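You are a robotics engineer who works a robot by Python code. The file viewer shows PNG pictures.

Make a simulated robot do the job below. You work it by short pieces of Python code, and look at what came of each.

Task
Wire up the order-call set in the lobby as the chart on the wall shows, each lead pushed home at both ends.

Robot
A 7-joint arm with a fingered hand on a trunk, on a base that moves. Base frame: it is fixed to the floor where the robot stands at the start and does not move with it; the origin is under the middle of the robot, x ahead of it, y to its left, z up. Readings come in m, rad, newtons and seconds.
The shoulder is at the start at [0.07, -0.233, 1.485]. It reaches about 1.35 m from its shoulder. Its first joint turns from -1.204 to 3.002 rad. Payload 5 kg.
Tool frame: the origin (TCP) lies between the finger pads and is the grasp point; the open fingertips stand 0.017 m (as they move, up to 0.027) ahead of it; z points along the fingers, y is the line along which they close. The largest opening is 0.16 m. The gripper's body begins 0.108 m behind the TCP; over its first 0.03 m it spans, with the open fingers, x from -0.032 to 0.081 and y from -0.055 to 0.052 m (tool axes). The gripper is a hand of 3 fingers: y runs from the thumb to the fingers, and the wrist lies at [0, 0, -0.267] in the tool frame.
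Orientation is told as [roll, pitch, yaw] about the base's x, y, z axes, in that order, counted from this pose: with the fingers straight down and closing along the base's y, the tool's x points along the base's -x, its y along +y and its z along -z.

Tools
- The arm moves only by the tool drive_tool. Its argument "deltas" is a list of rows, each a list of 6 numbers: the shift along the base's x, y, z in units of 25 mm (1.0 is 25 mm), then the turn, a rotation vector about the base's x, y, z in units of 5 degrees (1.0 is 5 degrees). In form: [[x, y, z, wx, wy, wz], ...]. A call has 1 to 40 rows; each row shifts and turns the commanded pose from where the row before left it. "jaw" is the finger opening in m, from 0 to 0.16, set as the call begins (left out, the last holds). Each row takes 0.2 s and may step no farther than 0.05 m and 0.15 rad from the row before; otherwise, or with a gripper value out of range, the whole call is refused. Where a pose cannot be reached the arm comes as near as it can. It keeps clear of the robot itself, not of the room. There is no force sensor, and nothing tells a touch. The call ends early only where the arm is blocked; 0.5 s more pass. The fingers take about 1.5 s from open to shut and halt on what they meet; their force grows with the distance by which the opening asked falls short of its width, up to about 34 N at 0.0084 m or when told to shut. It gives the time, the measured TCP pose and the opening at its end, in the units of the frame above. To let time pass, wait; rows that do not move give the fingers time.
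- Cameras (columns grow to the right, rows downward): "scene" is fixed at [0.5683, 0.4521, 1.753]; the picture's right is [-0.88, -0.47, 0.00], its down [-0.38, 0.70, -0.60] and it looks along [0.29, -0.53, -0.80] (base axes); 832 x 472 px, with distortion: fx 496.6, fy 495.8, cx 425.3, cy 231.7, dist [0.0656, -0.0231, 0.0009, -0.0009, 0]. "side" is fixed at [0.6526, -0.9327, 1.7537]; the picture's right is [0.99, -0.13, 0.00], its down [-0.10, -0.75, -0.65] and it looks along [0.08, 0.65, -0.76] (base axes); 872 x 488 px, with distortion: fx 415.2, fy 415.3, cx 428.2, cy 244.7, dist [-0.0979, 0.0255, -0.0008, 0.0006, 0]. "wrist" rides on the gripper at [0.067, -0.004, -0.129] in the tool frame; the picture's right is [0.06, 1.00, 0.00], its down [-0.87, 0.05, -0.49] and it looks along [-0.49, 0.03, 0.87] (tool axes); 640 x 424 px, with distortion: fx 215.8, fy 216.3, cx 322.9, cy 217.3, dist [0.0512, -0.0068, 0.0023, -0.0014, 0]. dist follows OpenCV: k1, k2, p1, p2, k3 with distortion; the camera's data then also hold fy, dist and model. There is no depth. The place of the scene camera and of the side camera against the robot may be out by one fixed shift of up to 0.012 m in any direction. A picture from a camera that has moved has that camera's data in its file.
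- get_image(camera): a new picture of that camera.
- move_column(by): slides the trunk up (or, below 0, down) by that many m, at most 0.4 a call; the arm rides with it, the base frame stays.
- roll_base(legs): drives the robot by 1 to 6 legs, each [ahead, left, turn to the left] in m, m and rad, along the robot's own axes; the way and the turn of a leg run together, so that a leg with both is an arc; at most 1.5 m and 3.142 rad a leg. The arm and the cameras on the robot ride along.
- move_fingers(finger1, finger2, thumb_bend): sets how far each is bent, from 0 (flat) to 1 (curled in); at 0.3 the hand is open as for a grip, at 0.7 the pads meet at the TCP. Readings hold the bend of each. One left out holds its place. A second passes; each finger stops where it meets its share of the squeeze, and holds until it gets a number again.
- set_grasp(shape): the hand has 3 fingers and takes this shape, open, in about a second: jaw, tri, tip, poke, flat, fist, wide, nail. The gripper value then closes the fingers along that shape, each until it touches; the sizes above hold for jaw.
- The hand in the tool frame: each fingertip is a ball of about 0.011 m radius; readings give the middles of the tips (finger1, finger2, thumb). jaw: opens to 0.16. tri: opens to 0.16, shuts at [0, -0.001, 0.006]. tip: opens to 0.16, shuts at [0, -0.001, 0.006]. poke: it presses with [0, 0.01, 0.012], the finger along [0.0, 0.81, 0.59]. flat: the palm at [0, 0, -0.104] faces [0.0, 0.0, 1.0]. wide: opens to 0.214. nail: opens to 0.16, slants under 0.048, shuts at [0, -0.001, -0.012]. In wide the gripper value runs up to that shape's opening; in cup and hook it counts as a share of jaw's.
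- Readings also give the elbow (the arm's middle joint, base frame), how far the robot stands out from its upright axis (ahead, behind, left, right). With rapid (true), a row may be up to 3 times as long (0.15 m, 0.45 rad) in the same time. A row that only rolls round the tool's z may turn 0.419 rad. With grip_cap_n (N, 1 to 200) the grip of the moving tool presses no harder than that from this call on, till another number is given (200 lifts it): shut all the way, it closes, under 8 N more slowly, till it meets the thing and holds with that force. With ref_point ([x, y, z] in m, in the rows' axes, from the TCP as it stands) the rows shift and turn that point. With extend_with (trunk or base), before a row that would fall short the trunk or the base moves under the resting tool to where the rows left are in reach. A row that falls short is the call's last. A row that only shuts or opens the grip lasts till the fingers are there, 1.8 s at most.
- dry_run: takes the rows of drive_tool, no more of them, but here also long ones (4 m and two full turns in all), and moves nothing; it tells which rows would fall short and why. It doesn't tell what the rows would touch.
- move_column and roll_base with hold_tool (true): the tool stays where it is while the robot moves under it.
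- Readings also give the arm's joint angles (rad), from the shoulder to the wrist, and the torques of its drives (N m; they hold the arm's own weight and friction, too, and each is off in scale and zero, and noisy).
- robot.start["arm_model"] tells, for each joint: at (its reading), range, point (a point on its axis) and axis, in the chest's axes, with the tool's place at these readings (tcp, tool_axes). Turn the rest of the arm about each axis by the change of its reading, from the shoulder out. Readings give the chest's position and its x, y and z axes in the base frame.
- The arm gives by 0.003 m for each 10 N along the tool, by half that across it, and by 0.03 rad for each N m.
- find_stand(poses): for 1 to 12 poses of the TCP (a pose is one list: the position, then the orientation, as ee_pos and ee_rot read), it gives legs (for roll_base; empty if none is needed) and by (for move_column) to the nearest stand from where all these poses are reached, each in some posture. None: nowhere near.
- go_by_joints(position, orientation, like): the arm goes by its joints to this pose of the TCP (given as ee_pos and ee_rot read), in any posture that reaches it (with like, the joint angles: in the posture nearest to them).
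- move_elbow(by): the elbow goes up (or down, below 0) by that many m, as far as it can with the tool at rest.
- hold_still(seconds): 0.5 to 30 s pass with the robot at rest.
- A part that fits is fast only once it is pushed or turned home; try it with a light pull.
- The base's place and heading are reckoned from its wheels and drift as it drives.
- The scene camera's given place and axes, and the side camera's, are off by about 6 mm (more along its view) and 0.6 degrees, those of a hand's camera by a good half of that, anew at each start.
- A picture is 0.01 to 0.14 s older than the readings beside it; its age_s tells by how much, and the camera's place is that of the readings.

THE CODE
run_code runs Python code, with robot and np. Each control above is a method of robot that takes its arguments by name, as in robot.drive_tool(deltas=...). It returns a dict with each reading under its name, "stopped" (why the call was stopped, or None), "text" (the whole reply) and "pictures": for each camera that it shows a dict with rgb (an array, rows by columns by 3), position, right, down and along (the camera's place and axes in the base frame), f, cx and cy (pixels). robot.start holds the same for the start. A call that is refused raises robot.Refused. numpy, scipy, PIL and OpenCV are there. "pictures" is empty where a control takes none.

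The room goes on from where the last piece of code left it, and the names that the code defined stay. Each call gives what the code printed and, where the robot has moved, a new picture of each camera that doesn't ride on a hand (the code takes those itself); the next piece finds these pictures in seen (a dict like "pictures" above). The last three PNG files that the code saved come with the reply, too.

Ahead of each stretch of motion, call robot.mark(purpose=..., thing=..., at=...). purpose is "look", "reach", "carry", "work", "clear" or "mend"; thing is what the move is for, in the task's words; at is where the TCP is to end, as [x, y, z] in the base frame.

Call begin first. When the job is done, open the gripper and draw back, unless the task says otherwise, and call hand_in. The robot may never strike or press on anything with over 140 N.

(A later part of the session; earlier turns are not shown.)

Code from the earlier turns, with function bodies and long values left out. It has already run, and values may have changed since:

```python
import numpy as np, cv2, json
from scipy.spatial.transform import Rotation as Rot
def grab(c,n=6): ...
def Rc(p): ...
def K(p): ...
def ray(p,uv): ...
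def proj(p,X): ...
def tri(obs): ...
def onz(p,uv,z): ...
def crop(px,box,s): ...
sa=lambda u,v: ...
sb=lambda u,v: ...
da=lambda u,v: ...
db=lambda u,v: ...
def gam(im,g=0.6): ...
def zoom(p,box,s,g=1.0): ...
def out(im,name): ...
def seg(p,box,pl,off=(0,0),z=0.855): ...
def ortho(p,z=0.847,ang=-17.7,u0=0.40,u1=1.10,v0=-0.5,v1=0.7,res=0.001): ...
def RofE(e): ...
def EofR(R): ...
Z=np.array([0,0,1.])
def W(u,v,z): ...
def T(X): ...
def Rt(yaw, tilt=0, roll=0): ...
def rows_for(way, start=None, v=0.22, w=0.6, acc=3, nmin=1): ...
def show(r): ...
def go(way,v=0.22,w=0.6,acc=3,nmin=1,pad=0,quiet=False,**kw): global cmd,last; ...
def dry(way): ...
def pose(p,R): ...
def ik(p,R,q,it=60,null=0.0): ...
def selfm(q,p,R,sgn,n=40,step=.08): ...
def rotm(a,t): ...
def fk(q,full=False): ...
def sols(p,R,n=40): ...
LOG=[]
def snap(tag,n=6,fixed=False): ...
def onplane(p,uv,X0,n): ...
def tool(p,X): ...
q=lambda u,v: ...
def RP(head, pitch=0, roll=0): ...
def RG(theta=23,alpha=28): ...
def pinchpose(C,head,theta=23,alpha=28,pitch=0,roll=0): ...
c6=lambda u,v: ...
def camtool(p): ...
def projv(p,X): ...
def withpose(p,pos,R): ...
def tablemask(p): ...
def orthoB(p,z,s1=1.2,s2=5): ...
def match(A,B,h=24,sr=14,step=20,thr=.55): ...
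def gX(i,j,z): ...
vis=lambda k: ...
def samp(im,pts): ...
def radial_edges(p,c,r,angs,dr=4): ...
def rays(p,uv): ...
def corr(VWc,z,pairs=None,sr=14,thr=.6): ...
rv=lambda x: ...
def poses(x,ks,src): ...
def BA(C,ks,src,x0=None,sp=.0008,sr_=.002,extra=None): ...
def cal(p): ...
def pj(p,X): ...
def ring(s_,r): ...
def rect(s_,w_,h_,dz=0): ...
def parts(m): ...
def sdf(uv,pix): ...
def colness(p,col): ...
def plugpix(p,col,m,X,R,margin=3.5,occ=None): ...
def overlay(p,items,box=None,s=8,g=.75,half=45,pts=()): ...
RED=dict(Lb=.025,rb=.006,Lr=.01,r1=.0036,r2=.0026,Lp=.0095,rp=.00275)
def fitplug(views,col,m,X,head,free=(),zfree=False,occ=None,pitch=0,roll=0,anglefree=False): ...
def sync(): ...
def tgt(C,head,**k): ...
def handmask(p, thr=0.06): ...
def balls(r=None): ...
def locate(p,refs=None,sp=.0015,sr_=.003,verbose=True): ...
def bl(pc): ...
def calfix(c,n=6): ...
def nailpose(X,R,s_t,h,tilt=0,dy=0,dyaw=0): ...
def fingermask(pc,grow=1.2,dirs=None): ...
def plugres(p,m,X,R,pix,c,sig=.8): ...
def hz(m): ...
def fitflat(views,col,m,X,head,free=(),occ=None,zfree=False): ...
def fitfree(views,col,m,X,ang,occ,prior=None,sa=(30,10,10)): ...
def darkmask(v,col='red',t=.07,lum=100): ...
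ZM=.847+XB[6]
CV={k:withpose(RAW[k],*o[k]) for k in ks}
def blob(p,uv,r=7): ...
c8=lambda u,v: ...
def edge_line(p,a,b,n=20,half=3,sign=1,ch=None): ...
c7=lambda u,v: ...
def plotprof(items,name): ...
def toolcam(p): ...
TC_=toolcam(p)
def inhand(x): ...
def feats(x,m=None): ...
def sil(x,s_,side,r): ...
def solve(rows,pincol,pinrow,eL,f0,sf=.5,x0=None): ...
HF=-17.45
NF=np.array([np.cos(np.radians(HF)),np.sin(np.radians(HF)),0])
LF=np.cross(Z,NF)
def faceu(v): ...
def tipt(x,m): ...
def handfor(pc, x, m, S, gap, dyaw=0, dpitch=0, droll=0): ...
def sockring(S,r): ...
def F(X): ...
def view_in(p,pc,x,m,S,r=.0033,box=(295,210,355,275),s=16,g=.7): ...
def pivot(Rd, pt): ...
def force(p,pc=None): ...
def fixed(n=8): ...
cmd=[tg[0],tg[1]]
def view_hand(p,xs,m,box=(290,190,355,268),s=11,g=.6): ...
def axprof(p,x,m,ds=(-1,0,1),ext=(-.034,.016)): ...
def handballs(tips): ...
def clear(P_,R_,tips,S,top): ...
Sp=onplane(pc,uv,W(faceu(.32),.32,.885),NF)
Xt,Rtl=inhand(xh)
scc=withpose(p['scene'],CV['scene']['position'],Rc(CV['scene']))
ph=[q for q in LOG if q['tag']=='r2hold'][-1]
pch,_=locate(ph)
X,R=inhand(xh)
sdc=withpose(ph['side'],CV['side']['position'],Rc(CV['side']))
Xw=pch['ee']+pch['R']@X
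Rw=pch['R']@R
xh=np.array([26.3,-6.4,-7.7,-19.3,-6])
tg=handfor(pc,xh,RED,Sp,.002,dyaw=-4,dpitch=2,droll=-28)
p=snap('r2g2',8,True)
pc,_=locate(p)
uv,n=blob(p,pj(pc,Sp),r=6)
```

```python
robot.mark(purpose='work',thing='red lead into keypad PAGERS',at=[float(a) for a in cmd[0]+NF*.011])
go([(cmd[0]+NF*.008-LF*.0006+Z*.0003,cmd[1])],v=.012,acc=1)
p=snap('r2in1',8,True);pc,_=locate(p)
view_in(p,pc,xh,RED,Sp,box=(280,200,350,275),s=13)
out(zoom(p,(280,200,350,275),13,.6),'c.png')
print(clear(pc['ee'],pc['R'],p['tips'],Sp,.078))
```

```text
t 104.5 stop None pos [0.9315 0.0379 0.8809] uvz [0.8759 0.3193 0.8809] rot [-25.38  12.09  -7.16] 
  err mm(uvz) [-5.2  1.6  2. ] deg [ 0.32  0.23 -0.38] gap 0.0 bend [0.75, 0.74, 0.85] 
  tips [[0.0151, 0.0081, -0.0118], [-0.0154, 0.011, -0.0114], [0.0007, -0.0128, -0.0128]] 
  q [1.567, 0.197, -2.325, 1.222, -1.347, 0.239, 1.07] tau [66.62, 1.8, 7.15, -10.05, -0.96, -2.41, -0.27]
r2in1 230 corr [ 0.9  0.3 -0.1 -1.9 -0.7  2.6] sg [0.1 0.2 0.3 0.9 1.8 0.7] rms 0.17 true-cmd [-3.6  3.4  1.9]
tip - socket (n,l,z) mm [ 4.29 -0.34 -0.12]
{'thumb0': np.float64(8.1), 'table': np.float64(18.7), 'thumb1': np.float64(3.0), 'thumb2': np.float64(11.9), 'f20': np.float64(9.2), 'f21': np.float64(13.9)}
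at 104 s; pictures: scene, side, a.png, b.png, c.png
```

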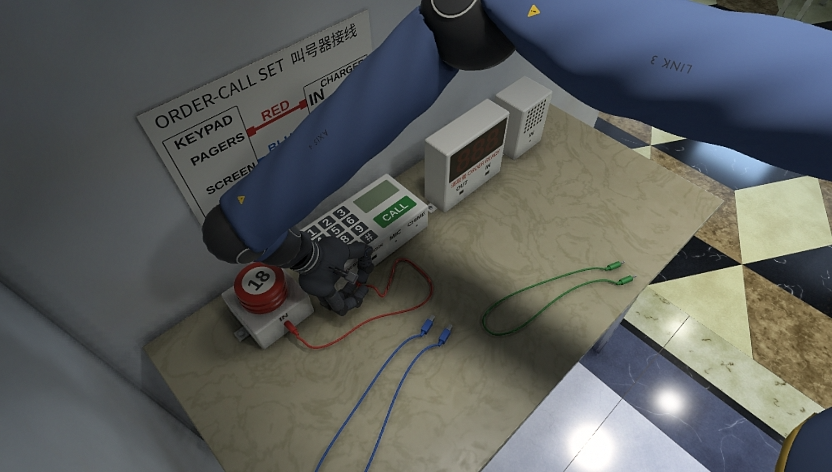

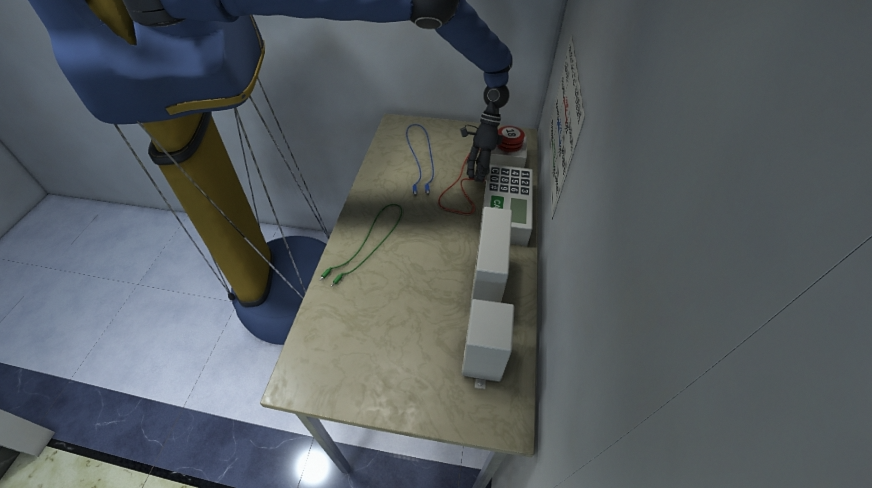

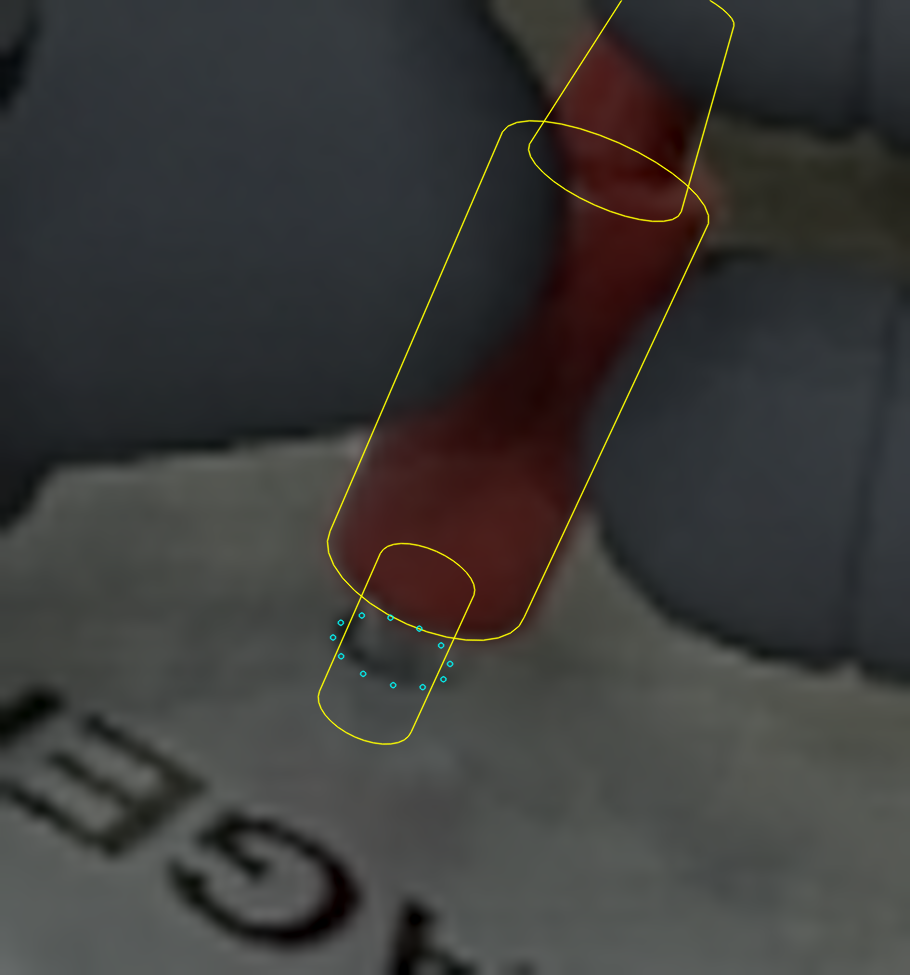

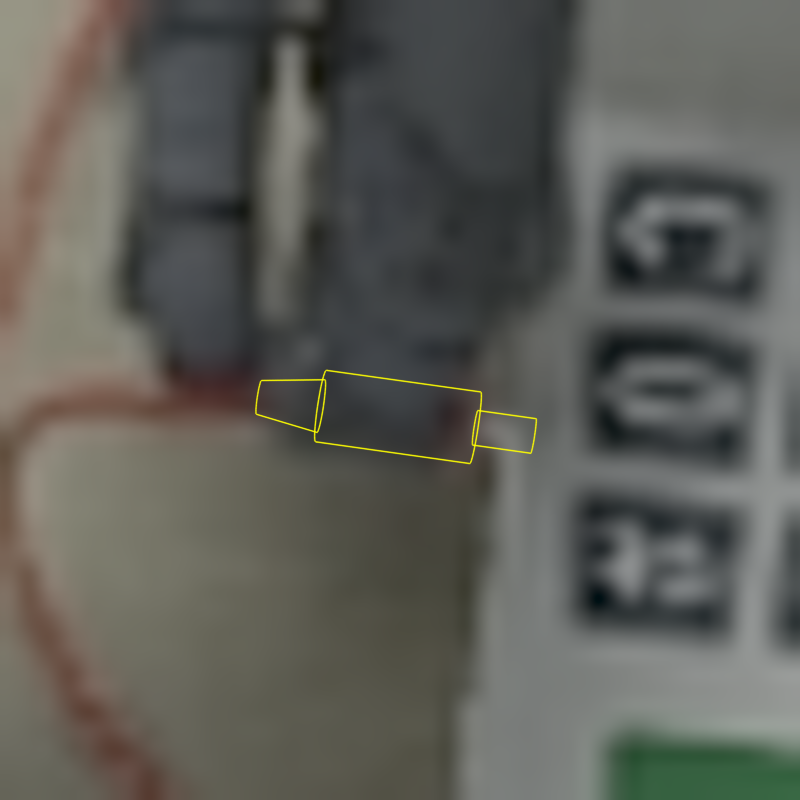

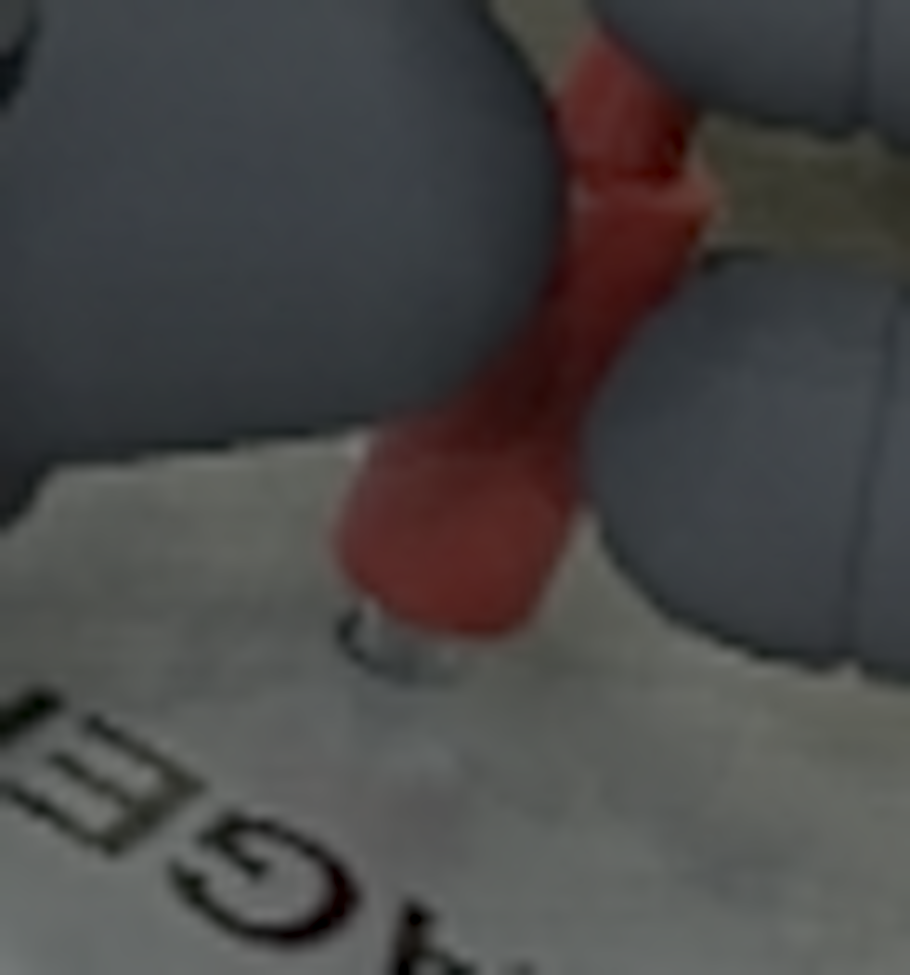

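```python
Rd=rv(np.radians(-4)*NF)@rv(np.radians(-1.5)*LF)@rv(np.radians(-1)*Z)
X,R=inhand(xh);ptm=X+R[:,0]*.004
Pn,Rn=pivot(Rd,ptm)
print(clear(Pn+(pc['ee']-cmd[0])+NF*.0047,Rn,p['tips'],Sp,.078))
go([(Pn+NF*.0065,Rn)],v=.010,w=.1,acc=1)
p=snap('r2in2',8,True);pc,_=locate(p)
view_in(p,pc,xh,RED,Sp,box=(280,200,350,275),s=13)
out(zoom(p,(130,150,400,320),4,.6),'c.png')
print(clear(pc['ee'],pc['R'],p['tips'],Sp,.078))
```

```text
{'thumb0': np.float64(4.7), 'table': np.float64(15.1), 'thumb1': np.float64(1.0), 'thumb2': np.float64(12.9), 'f20': np.float64(4.3), 'f21': np.float64(8.5)}
t 105.6 stop None pos [0.9352 0.0372 0.8786] uvz [0.8796 0.3198 0.8786] rot [-29.79  11.17  -8.54] 
  err mm(uvz) [-8.1  1.8  0.3] deg [0.18 0.17 0.07] gap 0.0 bend [0.75, 0.74, 0.85] 
  tips [[0.0148, 0.0092, -0.011], [-0.0154, 0.011, -0.0114], [0.0007, -0.0128, -0.0128]] 
  q [1.548, 0.145, -2.351, 1.164, -1.393, 0.237, 1.084] tau [73.96, 3.27, 6.36, -17.28, 1.27, -5.42, -0.32]
r2in2 180 corr [-0.3  0.7  0.9  0.4  0.8 -1.4] sg [0.2 0.3 0.3 1.  1.8 0.9] rms 0.13 true-cmd [-7.4  4.8  1.3]
tip - socket (n,l,z) mm [ 6.7  -0.02 -0.56]
{'thumb0': np.float64(6.8), 'table': np.float64(14.6), 'thumb1': np.float64(2.6), 'thumb2': np.float64(12.9), 'f20': np.float64(6.5), 'f21': np.float64(10.8)}
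at 106 s; pictures: scene, side, a.png, b.png, c.png
```

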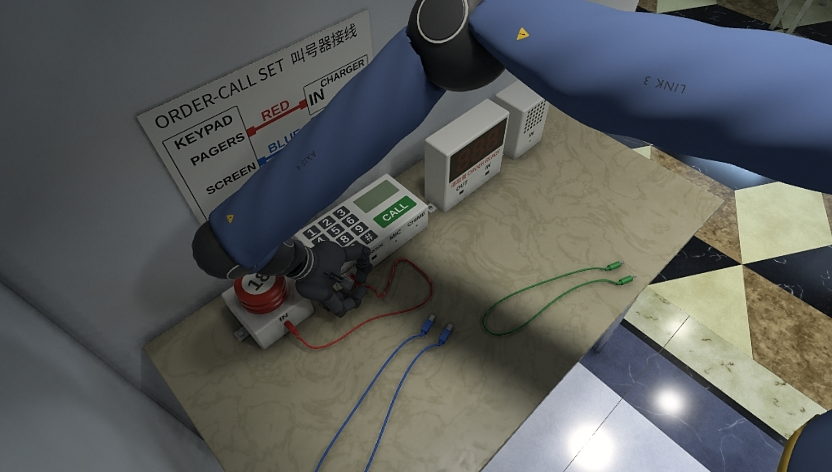

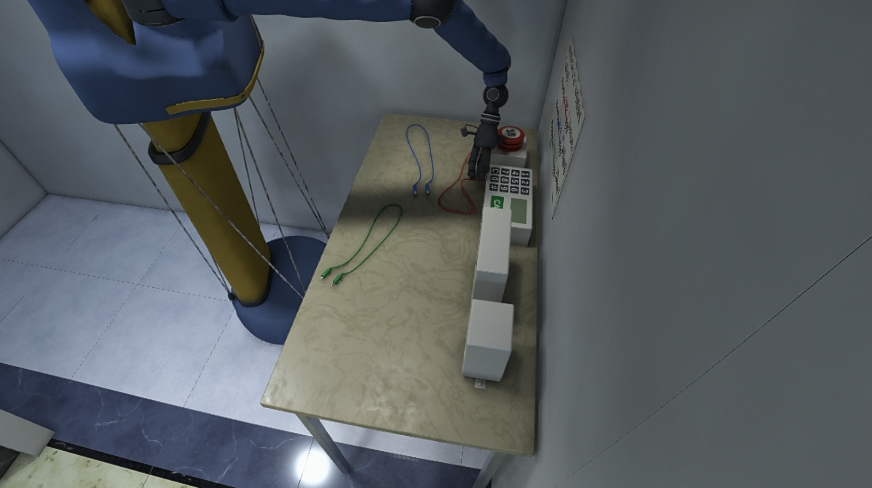

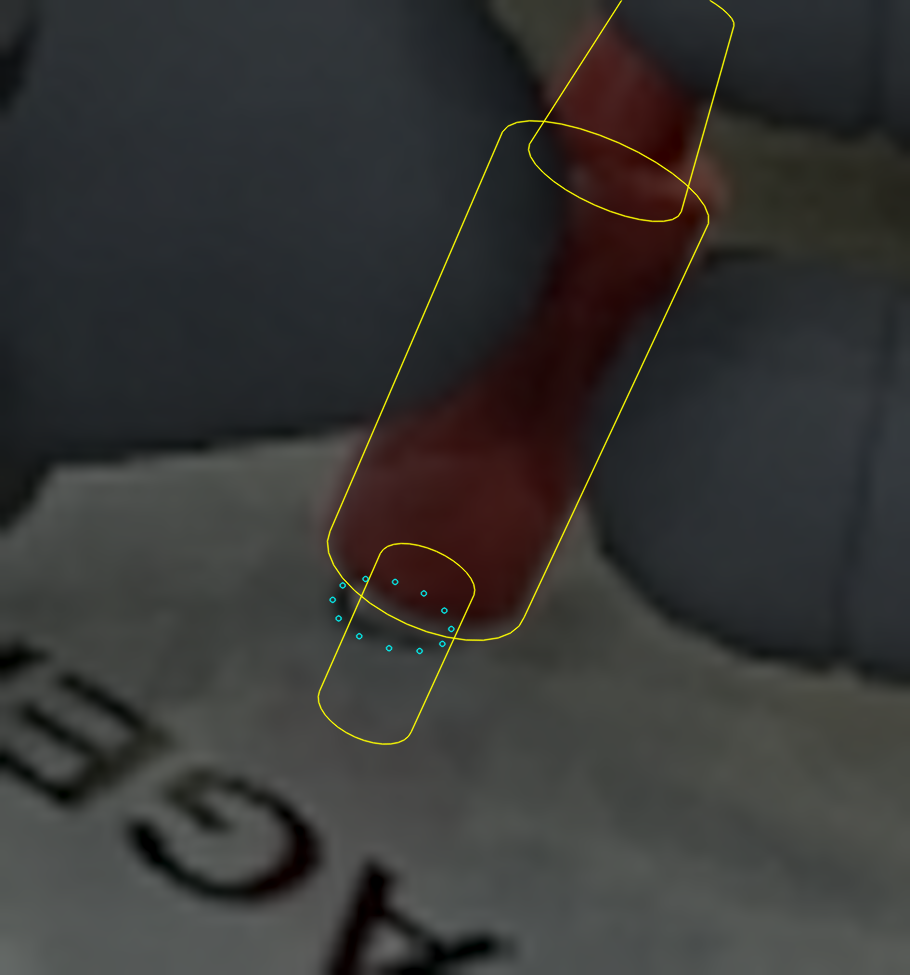

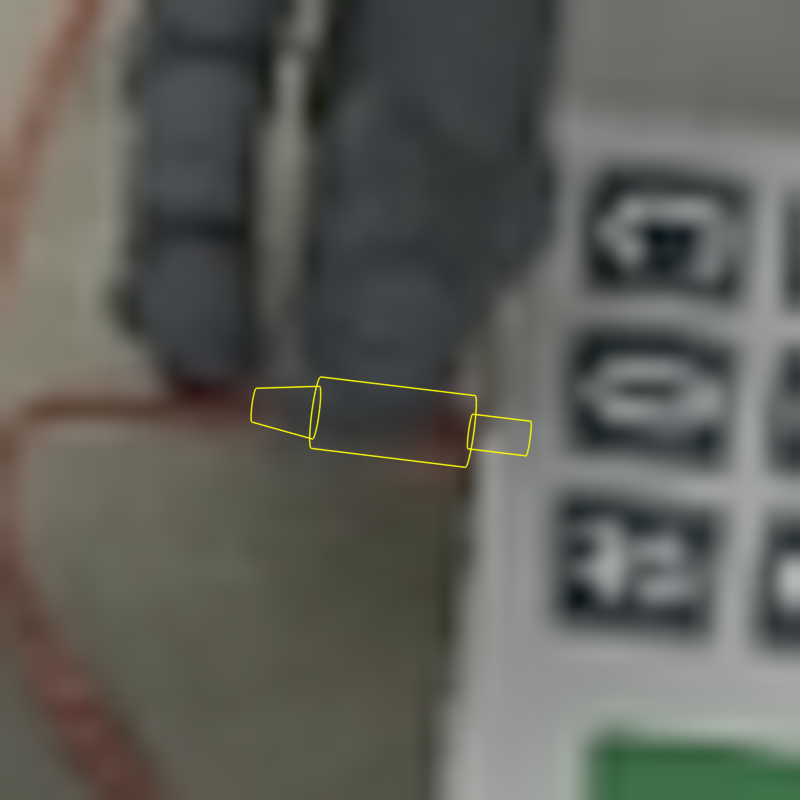

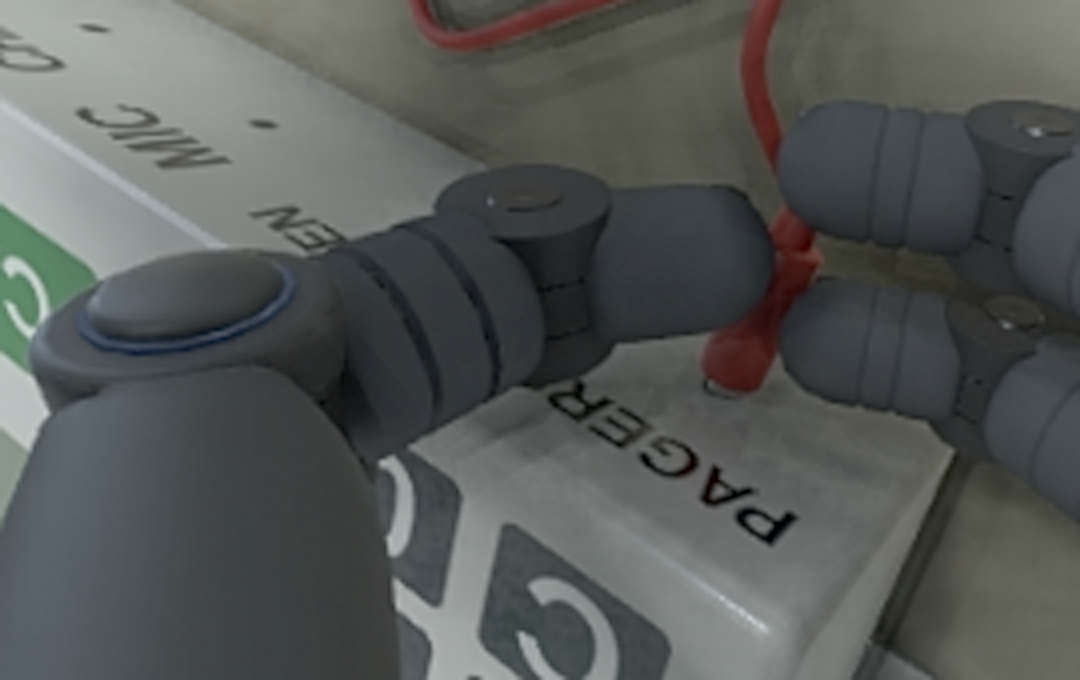

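```python
d=cmd[1]@np.array([0,-1.,0]);d-=NF*(d@NF);d/=np.linalg.norm(d);print(F(d))
go([(cmd[0]+d*.0035,cmd[1])],v=.006,acc=1)
p=snap('r2in3',8,True);pc,_=locate(p)
view_in(p,pc,xh,RED,Sp,box=(280,200,350,275),s=13)
out(zoom(p,(130,150,400,320),4,.6),'c.png')
print(clear(pc['ee'],pc['R'],p['tips'],Sp,.078))
```

```text
[ 0.     -0.8642  0.5032]
t 106.5 stop None pos [0.937  0.0349 0.8801] uvz [0.882  0.3181 0.8801] rot [-29.91  11.17  -8.48] 
  err mm(uvz) [-5.7  3.2  0.1] deg [0.07 0.18 0.14] gap 0.0 bend [0.75, 0.74, 0.85] 
  tips [[0.0148, 0.0092, -0.011], [-0.0153, 0.0115, -0.0102], [-0.0006, -0.0122, -0.0123]] 
  q [1.552, 0.148, -2.353, 1.168, -1.395, 0.236, 1.08] tau [70.33, 3.82, 5.72, -13.01, -0.99, -3.74, -0.18]
r2in3 184 corr [ 0.5  0.5  0.5 -0.   0.2  1.1] sg [0.2 0.2 0.3 1.  1.6 0.9] rms 0.14 true-cmd [-3.9  5.2  0.6]
tip - socket (n,l,z) mm [ 9.91 -1.5   0.55]
{'thumb0': np.float64(3.7), 'table': np.float64(14.3), 'thumb1': np.float64(-0.1), 'thumb2': np.float64(12.9), 'f20': np.float64(3.6), 'f21': np.float64(7.9)}
at 107 s; pictures: scene, side, a.png, b.png, c.png
```

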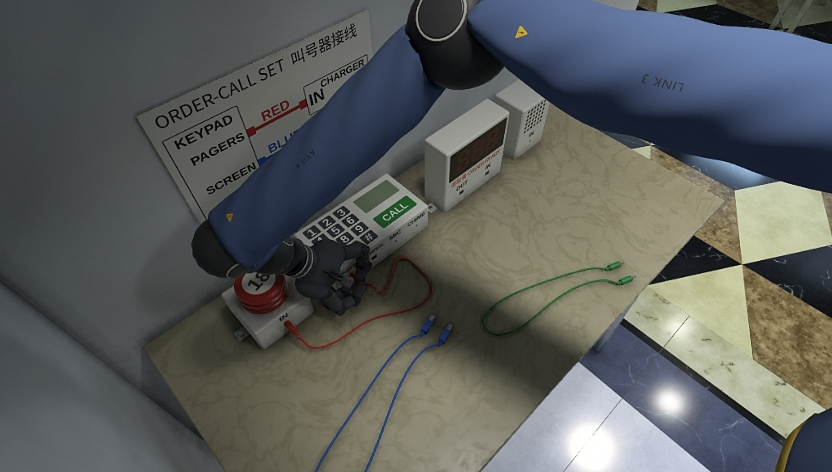

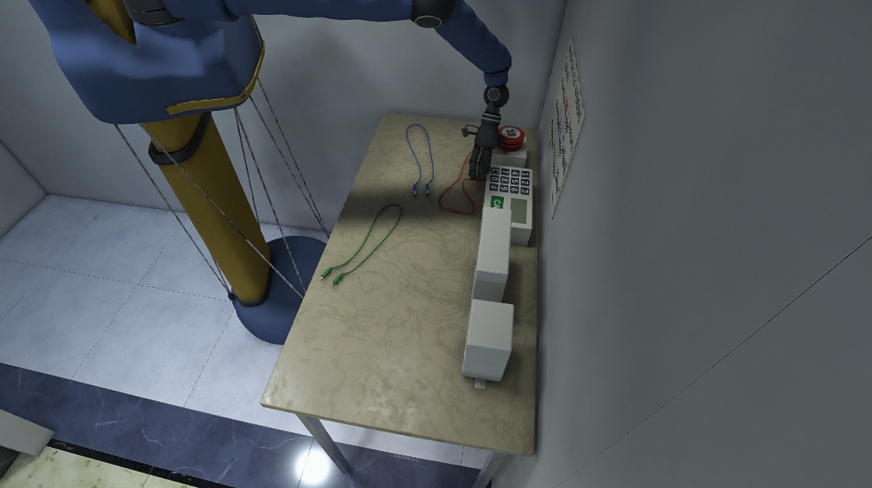

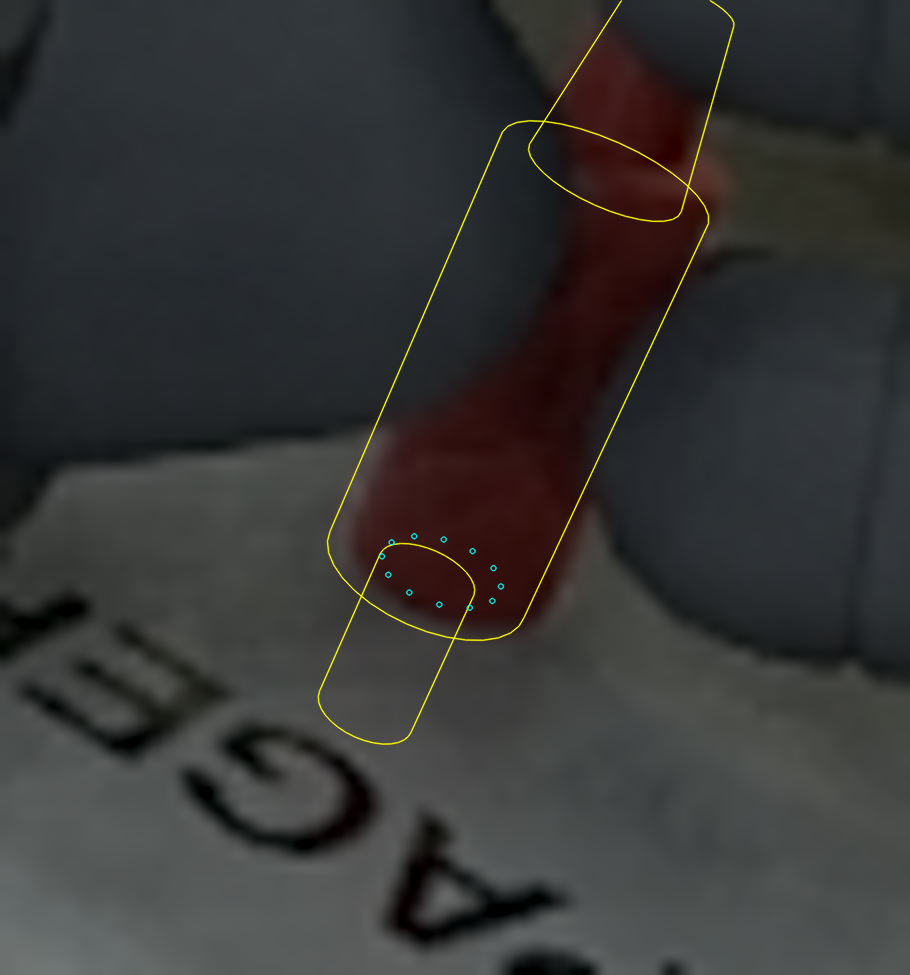

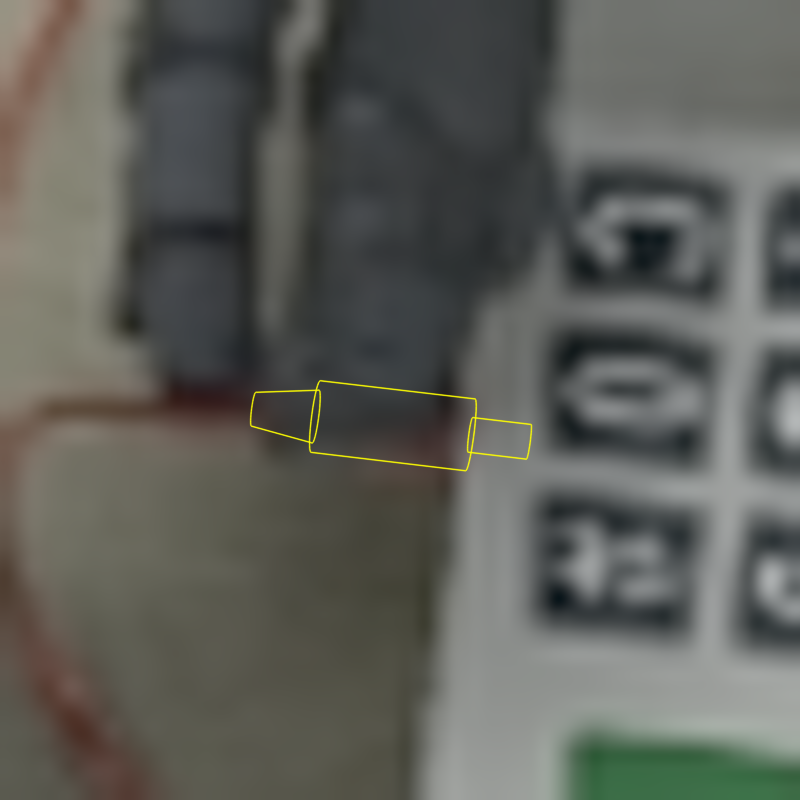

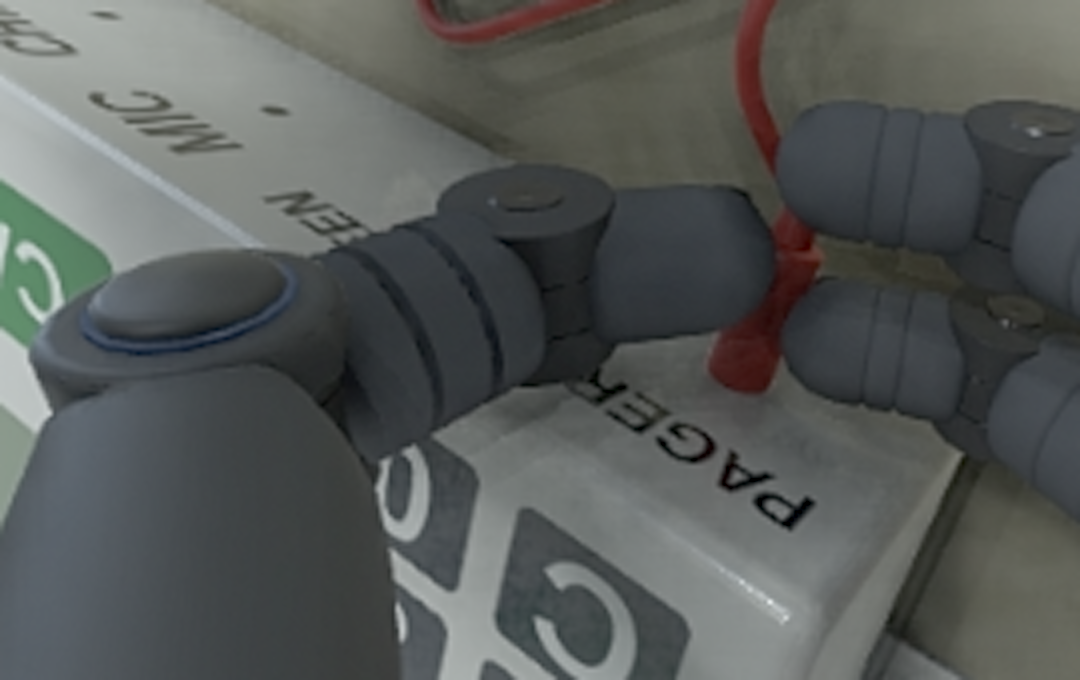

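```python
go([(cmd[0]+NF*.002+d*.0004,cmd[1])],v=.005,acc=1)
p=snap('r2in4',8,True);pc,_=locate(p)
Xt,Rtl=inhand(xh);print(F(pc['ee']+pc['R']@tipt(xh,RED)-Sp)*1000)
uv,n=blob(p,(198,177),r=5);print('mic',uv,T(onplane(pc,uv,Sp,NF)))
out(overlay(pc,[(RED,Sp,RP(HF))],box=(280,200,350,275),s=13,g=.6),'a.png')
q=[q for q in LOG if q['tag']=='chg7'][-1];qc,_=locate(q)
out(overlay(qc,[(RED,W(.9086,.479,.885),RP(HF))],box=(285,200,355,275),s=13,g=.6),'b.png')
q=[q for q in LOG if q['tag']=='r2in3'][-1]
out(np.hstack([zoom(q,(280,215,350,295),8,.6),zoom(p,(280,215,350,295),8,.6)]),'c.png')
```

```text
t 107.4 stop None pos [0.9371 0.0351 0.8805] uvz [0.8821 0.3183 0.8805] rot [-29.91  11.23  -8.42] 
  err mm(uvz) [-7.6  3.7  0.3] deg [0.08 0.24 0.2 ] gap 0.0 bend [0.75, 0.74, 0.85] 
  tips [[0.0148, 0.0092, -0.011], [-0.0153, 0.0115, -0.0102], [-0.0006, -0.0122, -0.0123]] 
  q [1.552, 0.147, -2.353, 1.164, -1.395, 0.237, 1.077] tau [73.11, 4.88, 4.82, -15.11, -1.03, -4.57, -0.21]
r2in4 193 corr [ 0.4 -0.1  0.7 -0.1  0.1  1. ] sg [0.2 0.2 0.3 1.  1.6 0.9] rms 0.16 true-cmd [-5.8  5.8  1. ]
[10.0217 -1.8303  1.1059]
mic [199.1649 177.1724] [0.9099 0.1983 0.8853]
chg7 249 corr [ 0.5 -0.   0.1 -0.3 -2.6 -0.2] sg [0.1 0.1 0.1 1.2 2.1 0.6] rms 0.14 true-cmd [-1.1  1.7  2.6]
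at 107 s; pictures: scene, side, a.png, b.png, c.png
```

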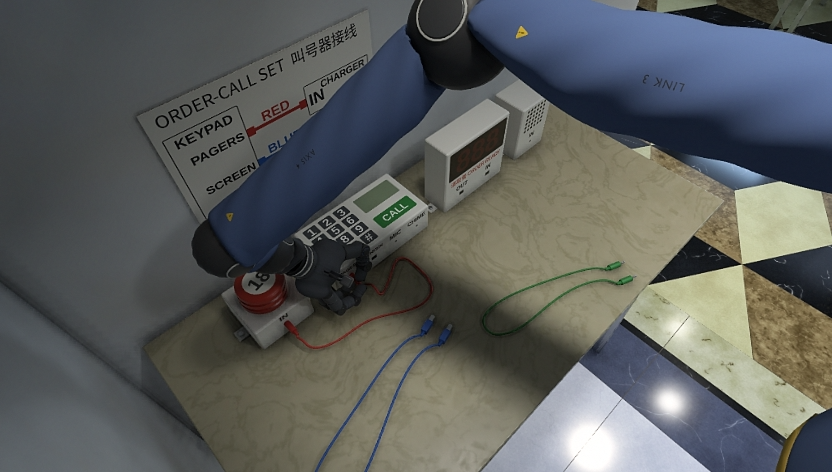

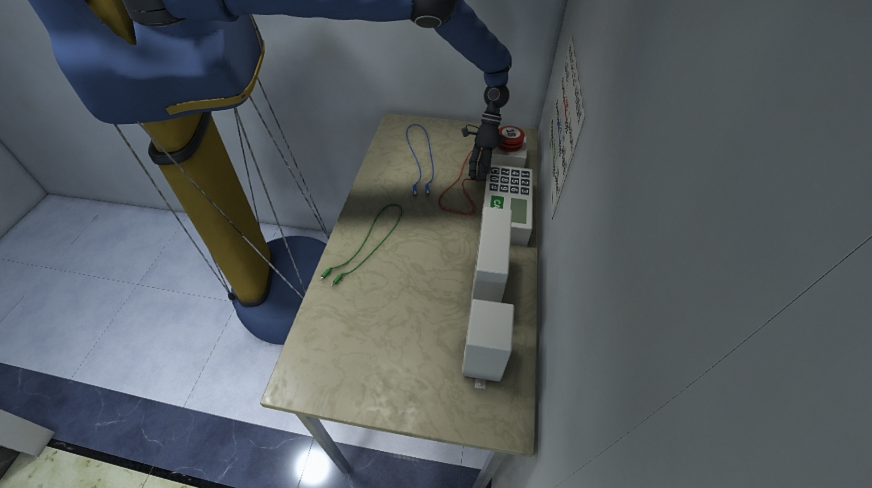

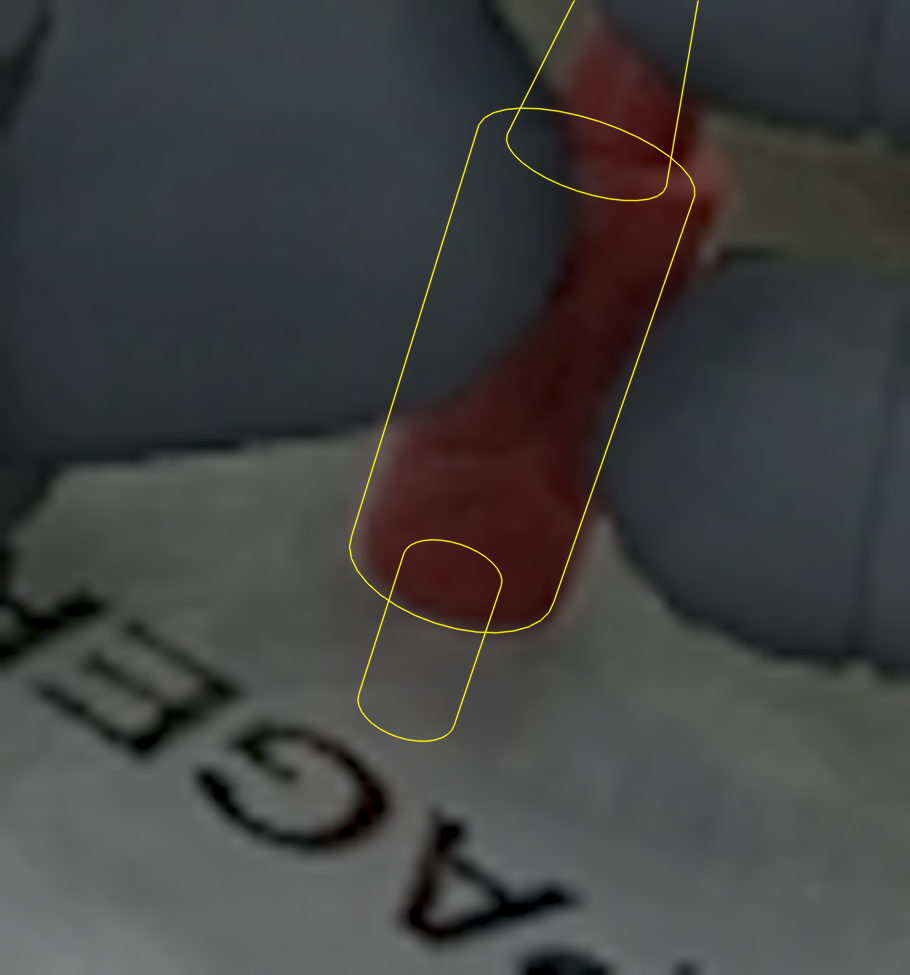

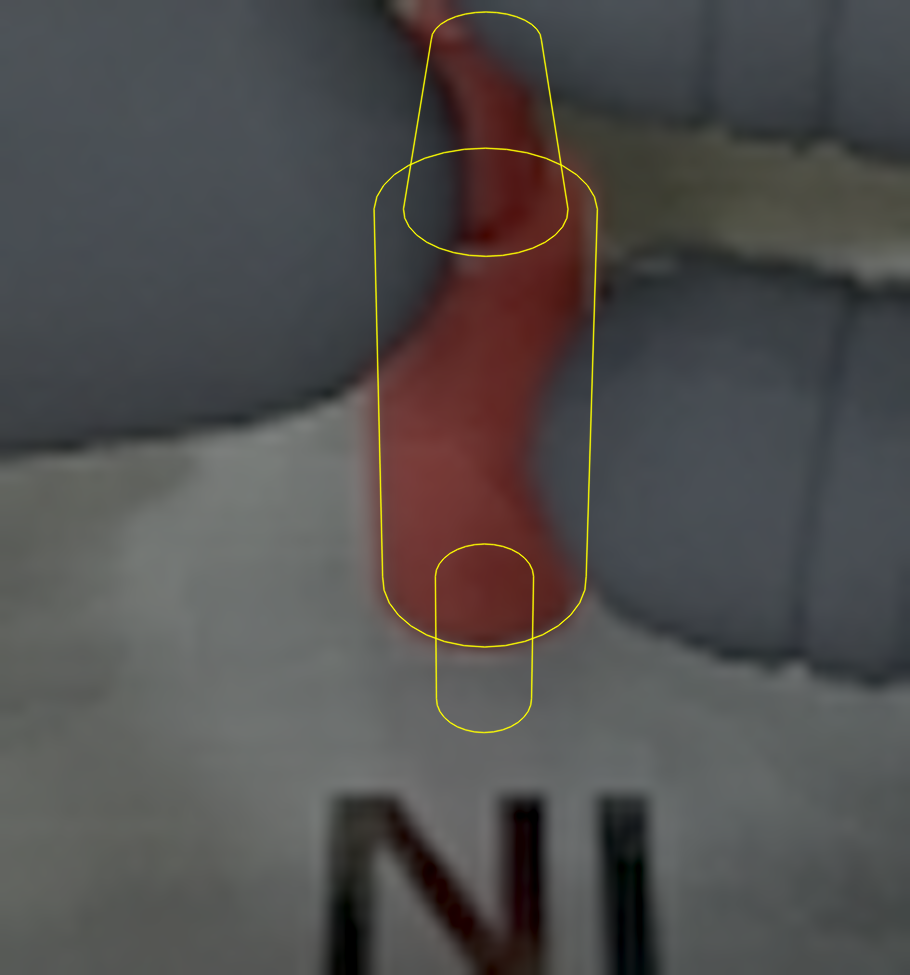

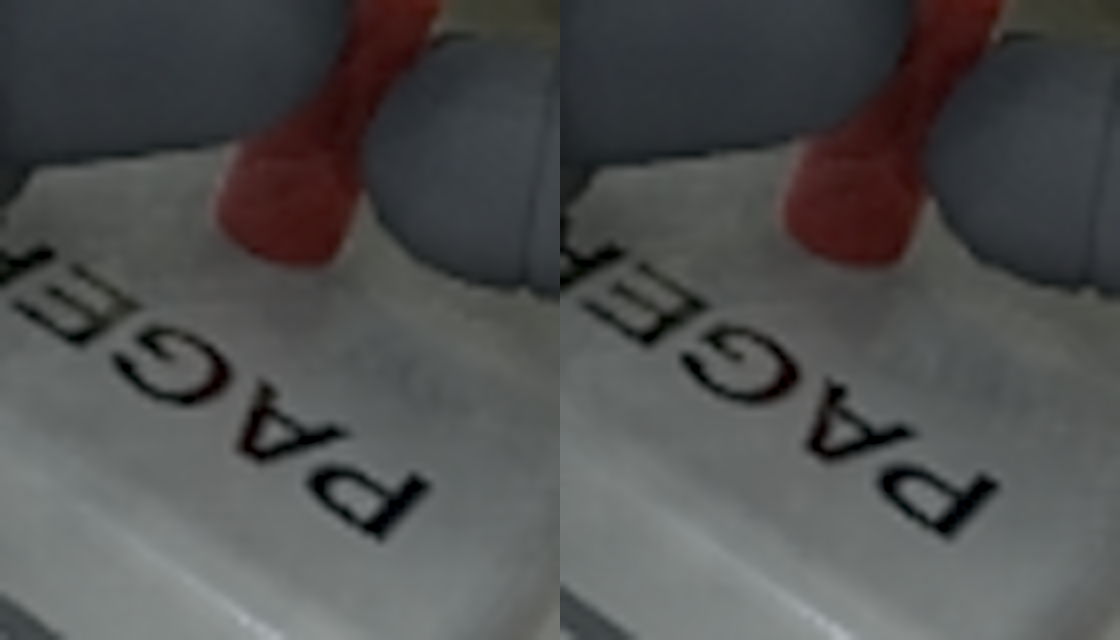

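```python
go([(cmd[0]-NF*.0062+LF*.0004,cmd[1])],v=.012,acc=1)
p=snap('r2pull',8,True);pc,_=locate(p)
print(F(pc['ee']+pc['R']@tipt(xh,RED)-Sp)*1000)
out(overlay(pc,[(RED,Sp,RP(HF))],box=(280,200,350,275),s=13,g=.6),'a.png')
```

```text
t 108.2 stop None pos [0.9367 0.0349 0.8806] uvz [0.8817 0.318  0.8806] rot [-29.91  11.12  -8.48] 
  err mm(uvz) [-1.7  3.   0.4] deg [0.06 0.13 0.14] gap 0.0 bend [0.75, 0.74, 0.85] 
  tips [[0.0152, 0.0094, -0.0118], [-0.0153, 0.0115, -0.0102], [-0.0006, -0.0122, -0.0123]] 
  q [1.555, 0.152, -2.349, 1.175, -1.395, 0.23, 1.086] tau [62.86, 1.02, 6.24, -7.28, -2.08, -0.96, -0.2]
r2pull 179 corr [ 0.3 -0.1  0.5 -0.9  0.   1.6] sg [0.2 0.2 0.3 1.1 1.7 0.9] rms 0.15 true-cmd [-0.4  3.3  0.9]
[ 9.6443 -2.1656  1.1301]
at 108 s; pictures: scene, side, a.png
```

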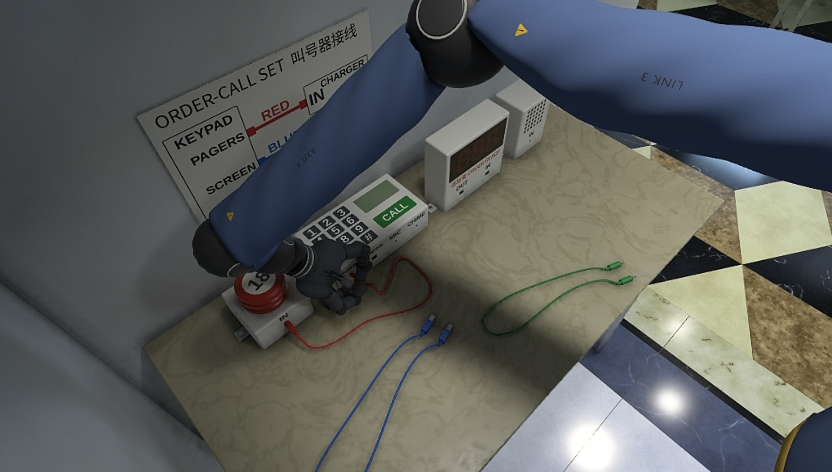

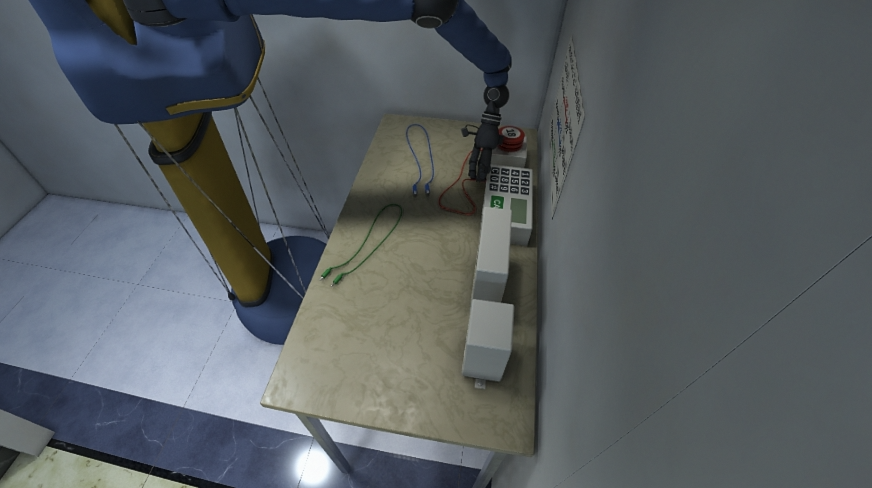

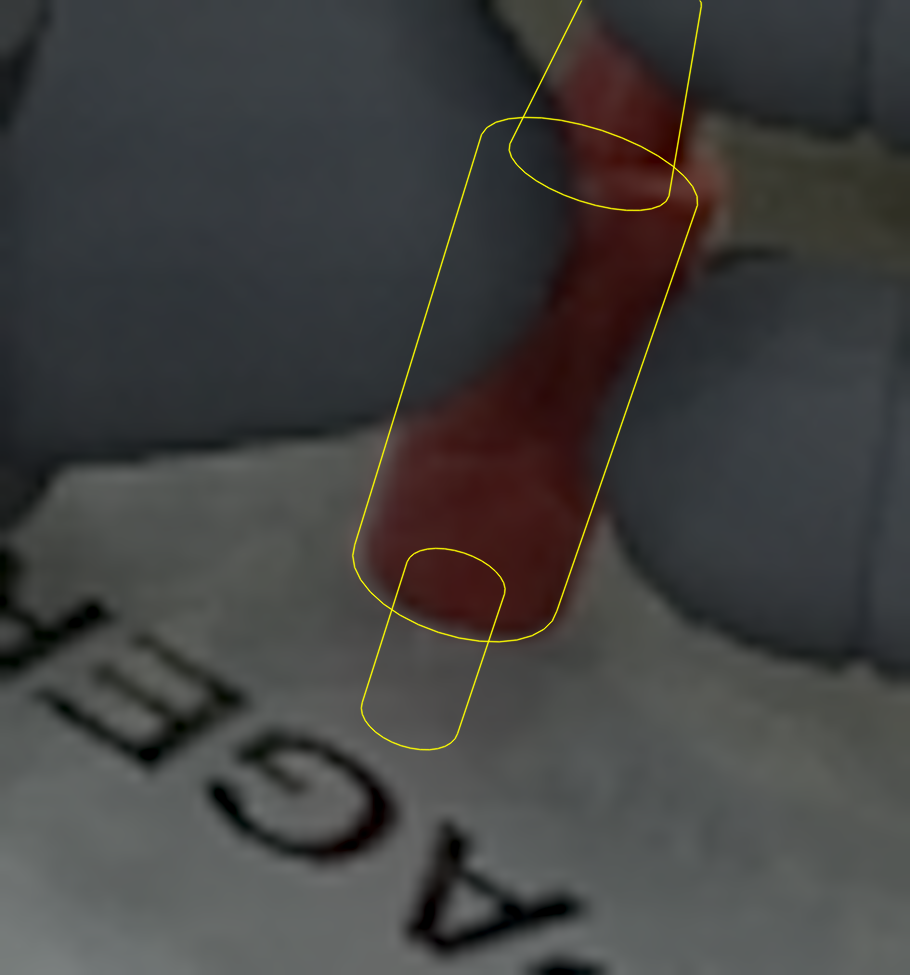

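```python
sc,sd=fixed(10)
out(zoom(sc,(400,300,470,360),15,.7),'a.png')
for q in LOG:
    qc=cal(q);Xb=W(.71,.27,ZM+.006);d_=(Xb-qc['position'])@qc['along']
    if d_>.03:
        uv=pj(qc,Xb)
        if 20<uv[0]<620 and 10<uv[1]<400: print(q['tag'],uv.round(0),round(np.linalg.norm(Xb-qc['position']),3),T(qc['position']).round(3))
im=ortho(sc,z=ZM+.002,u0=.5,u1=.95,v0=0.,v1=.7,res=.0006);out(gam(im,.7),'b.png')
```

```text
afterbase [594. 272.] 0.902 [ 0.578 -0.511  1.286]
at 108 s; pictures: a.png, b.png
```

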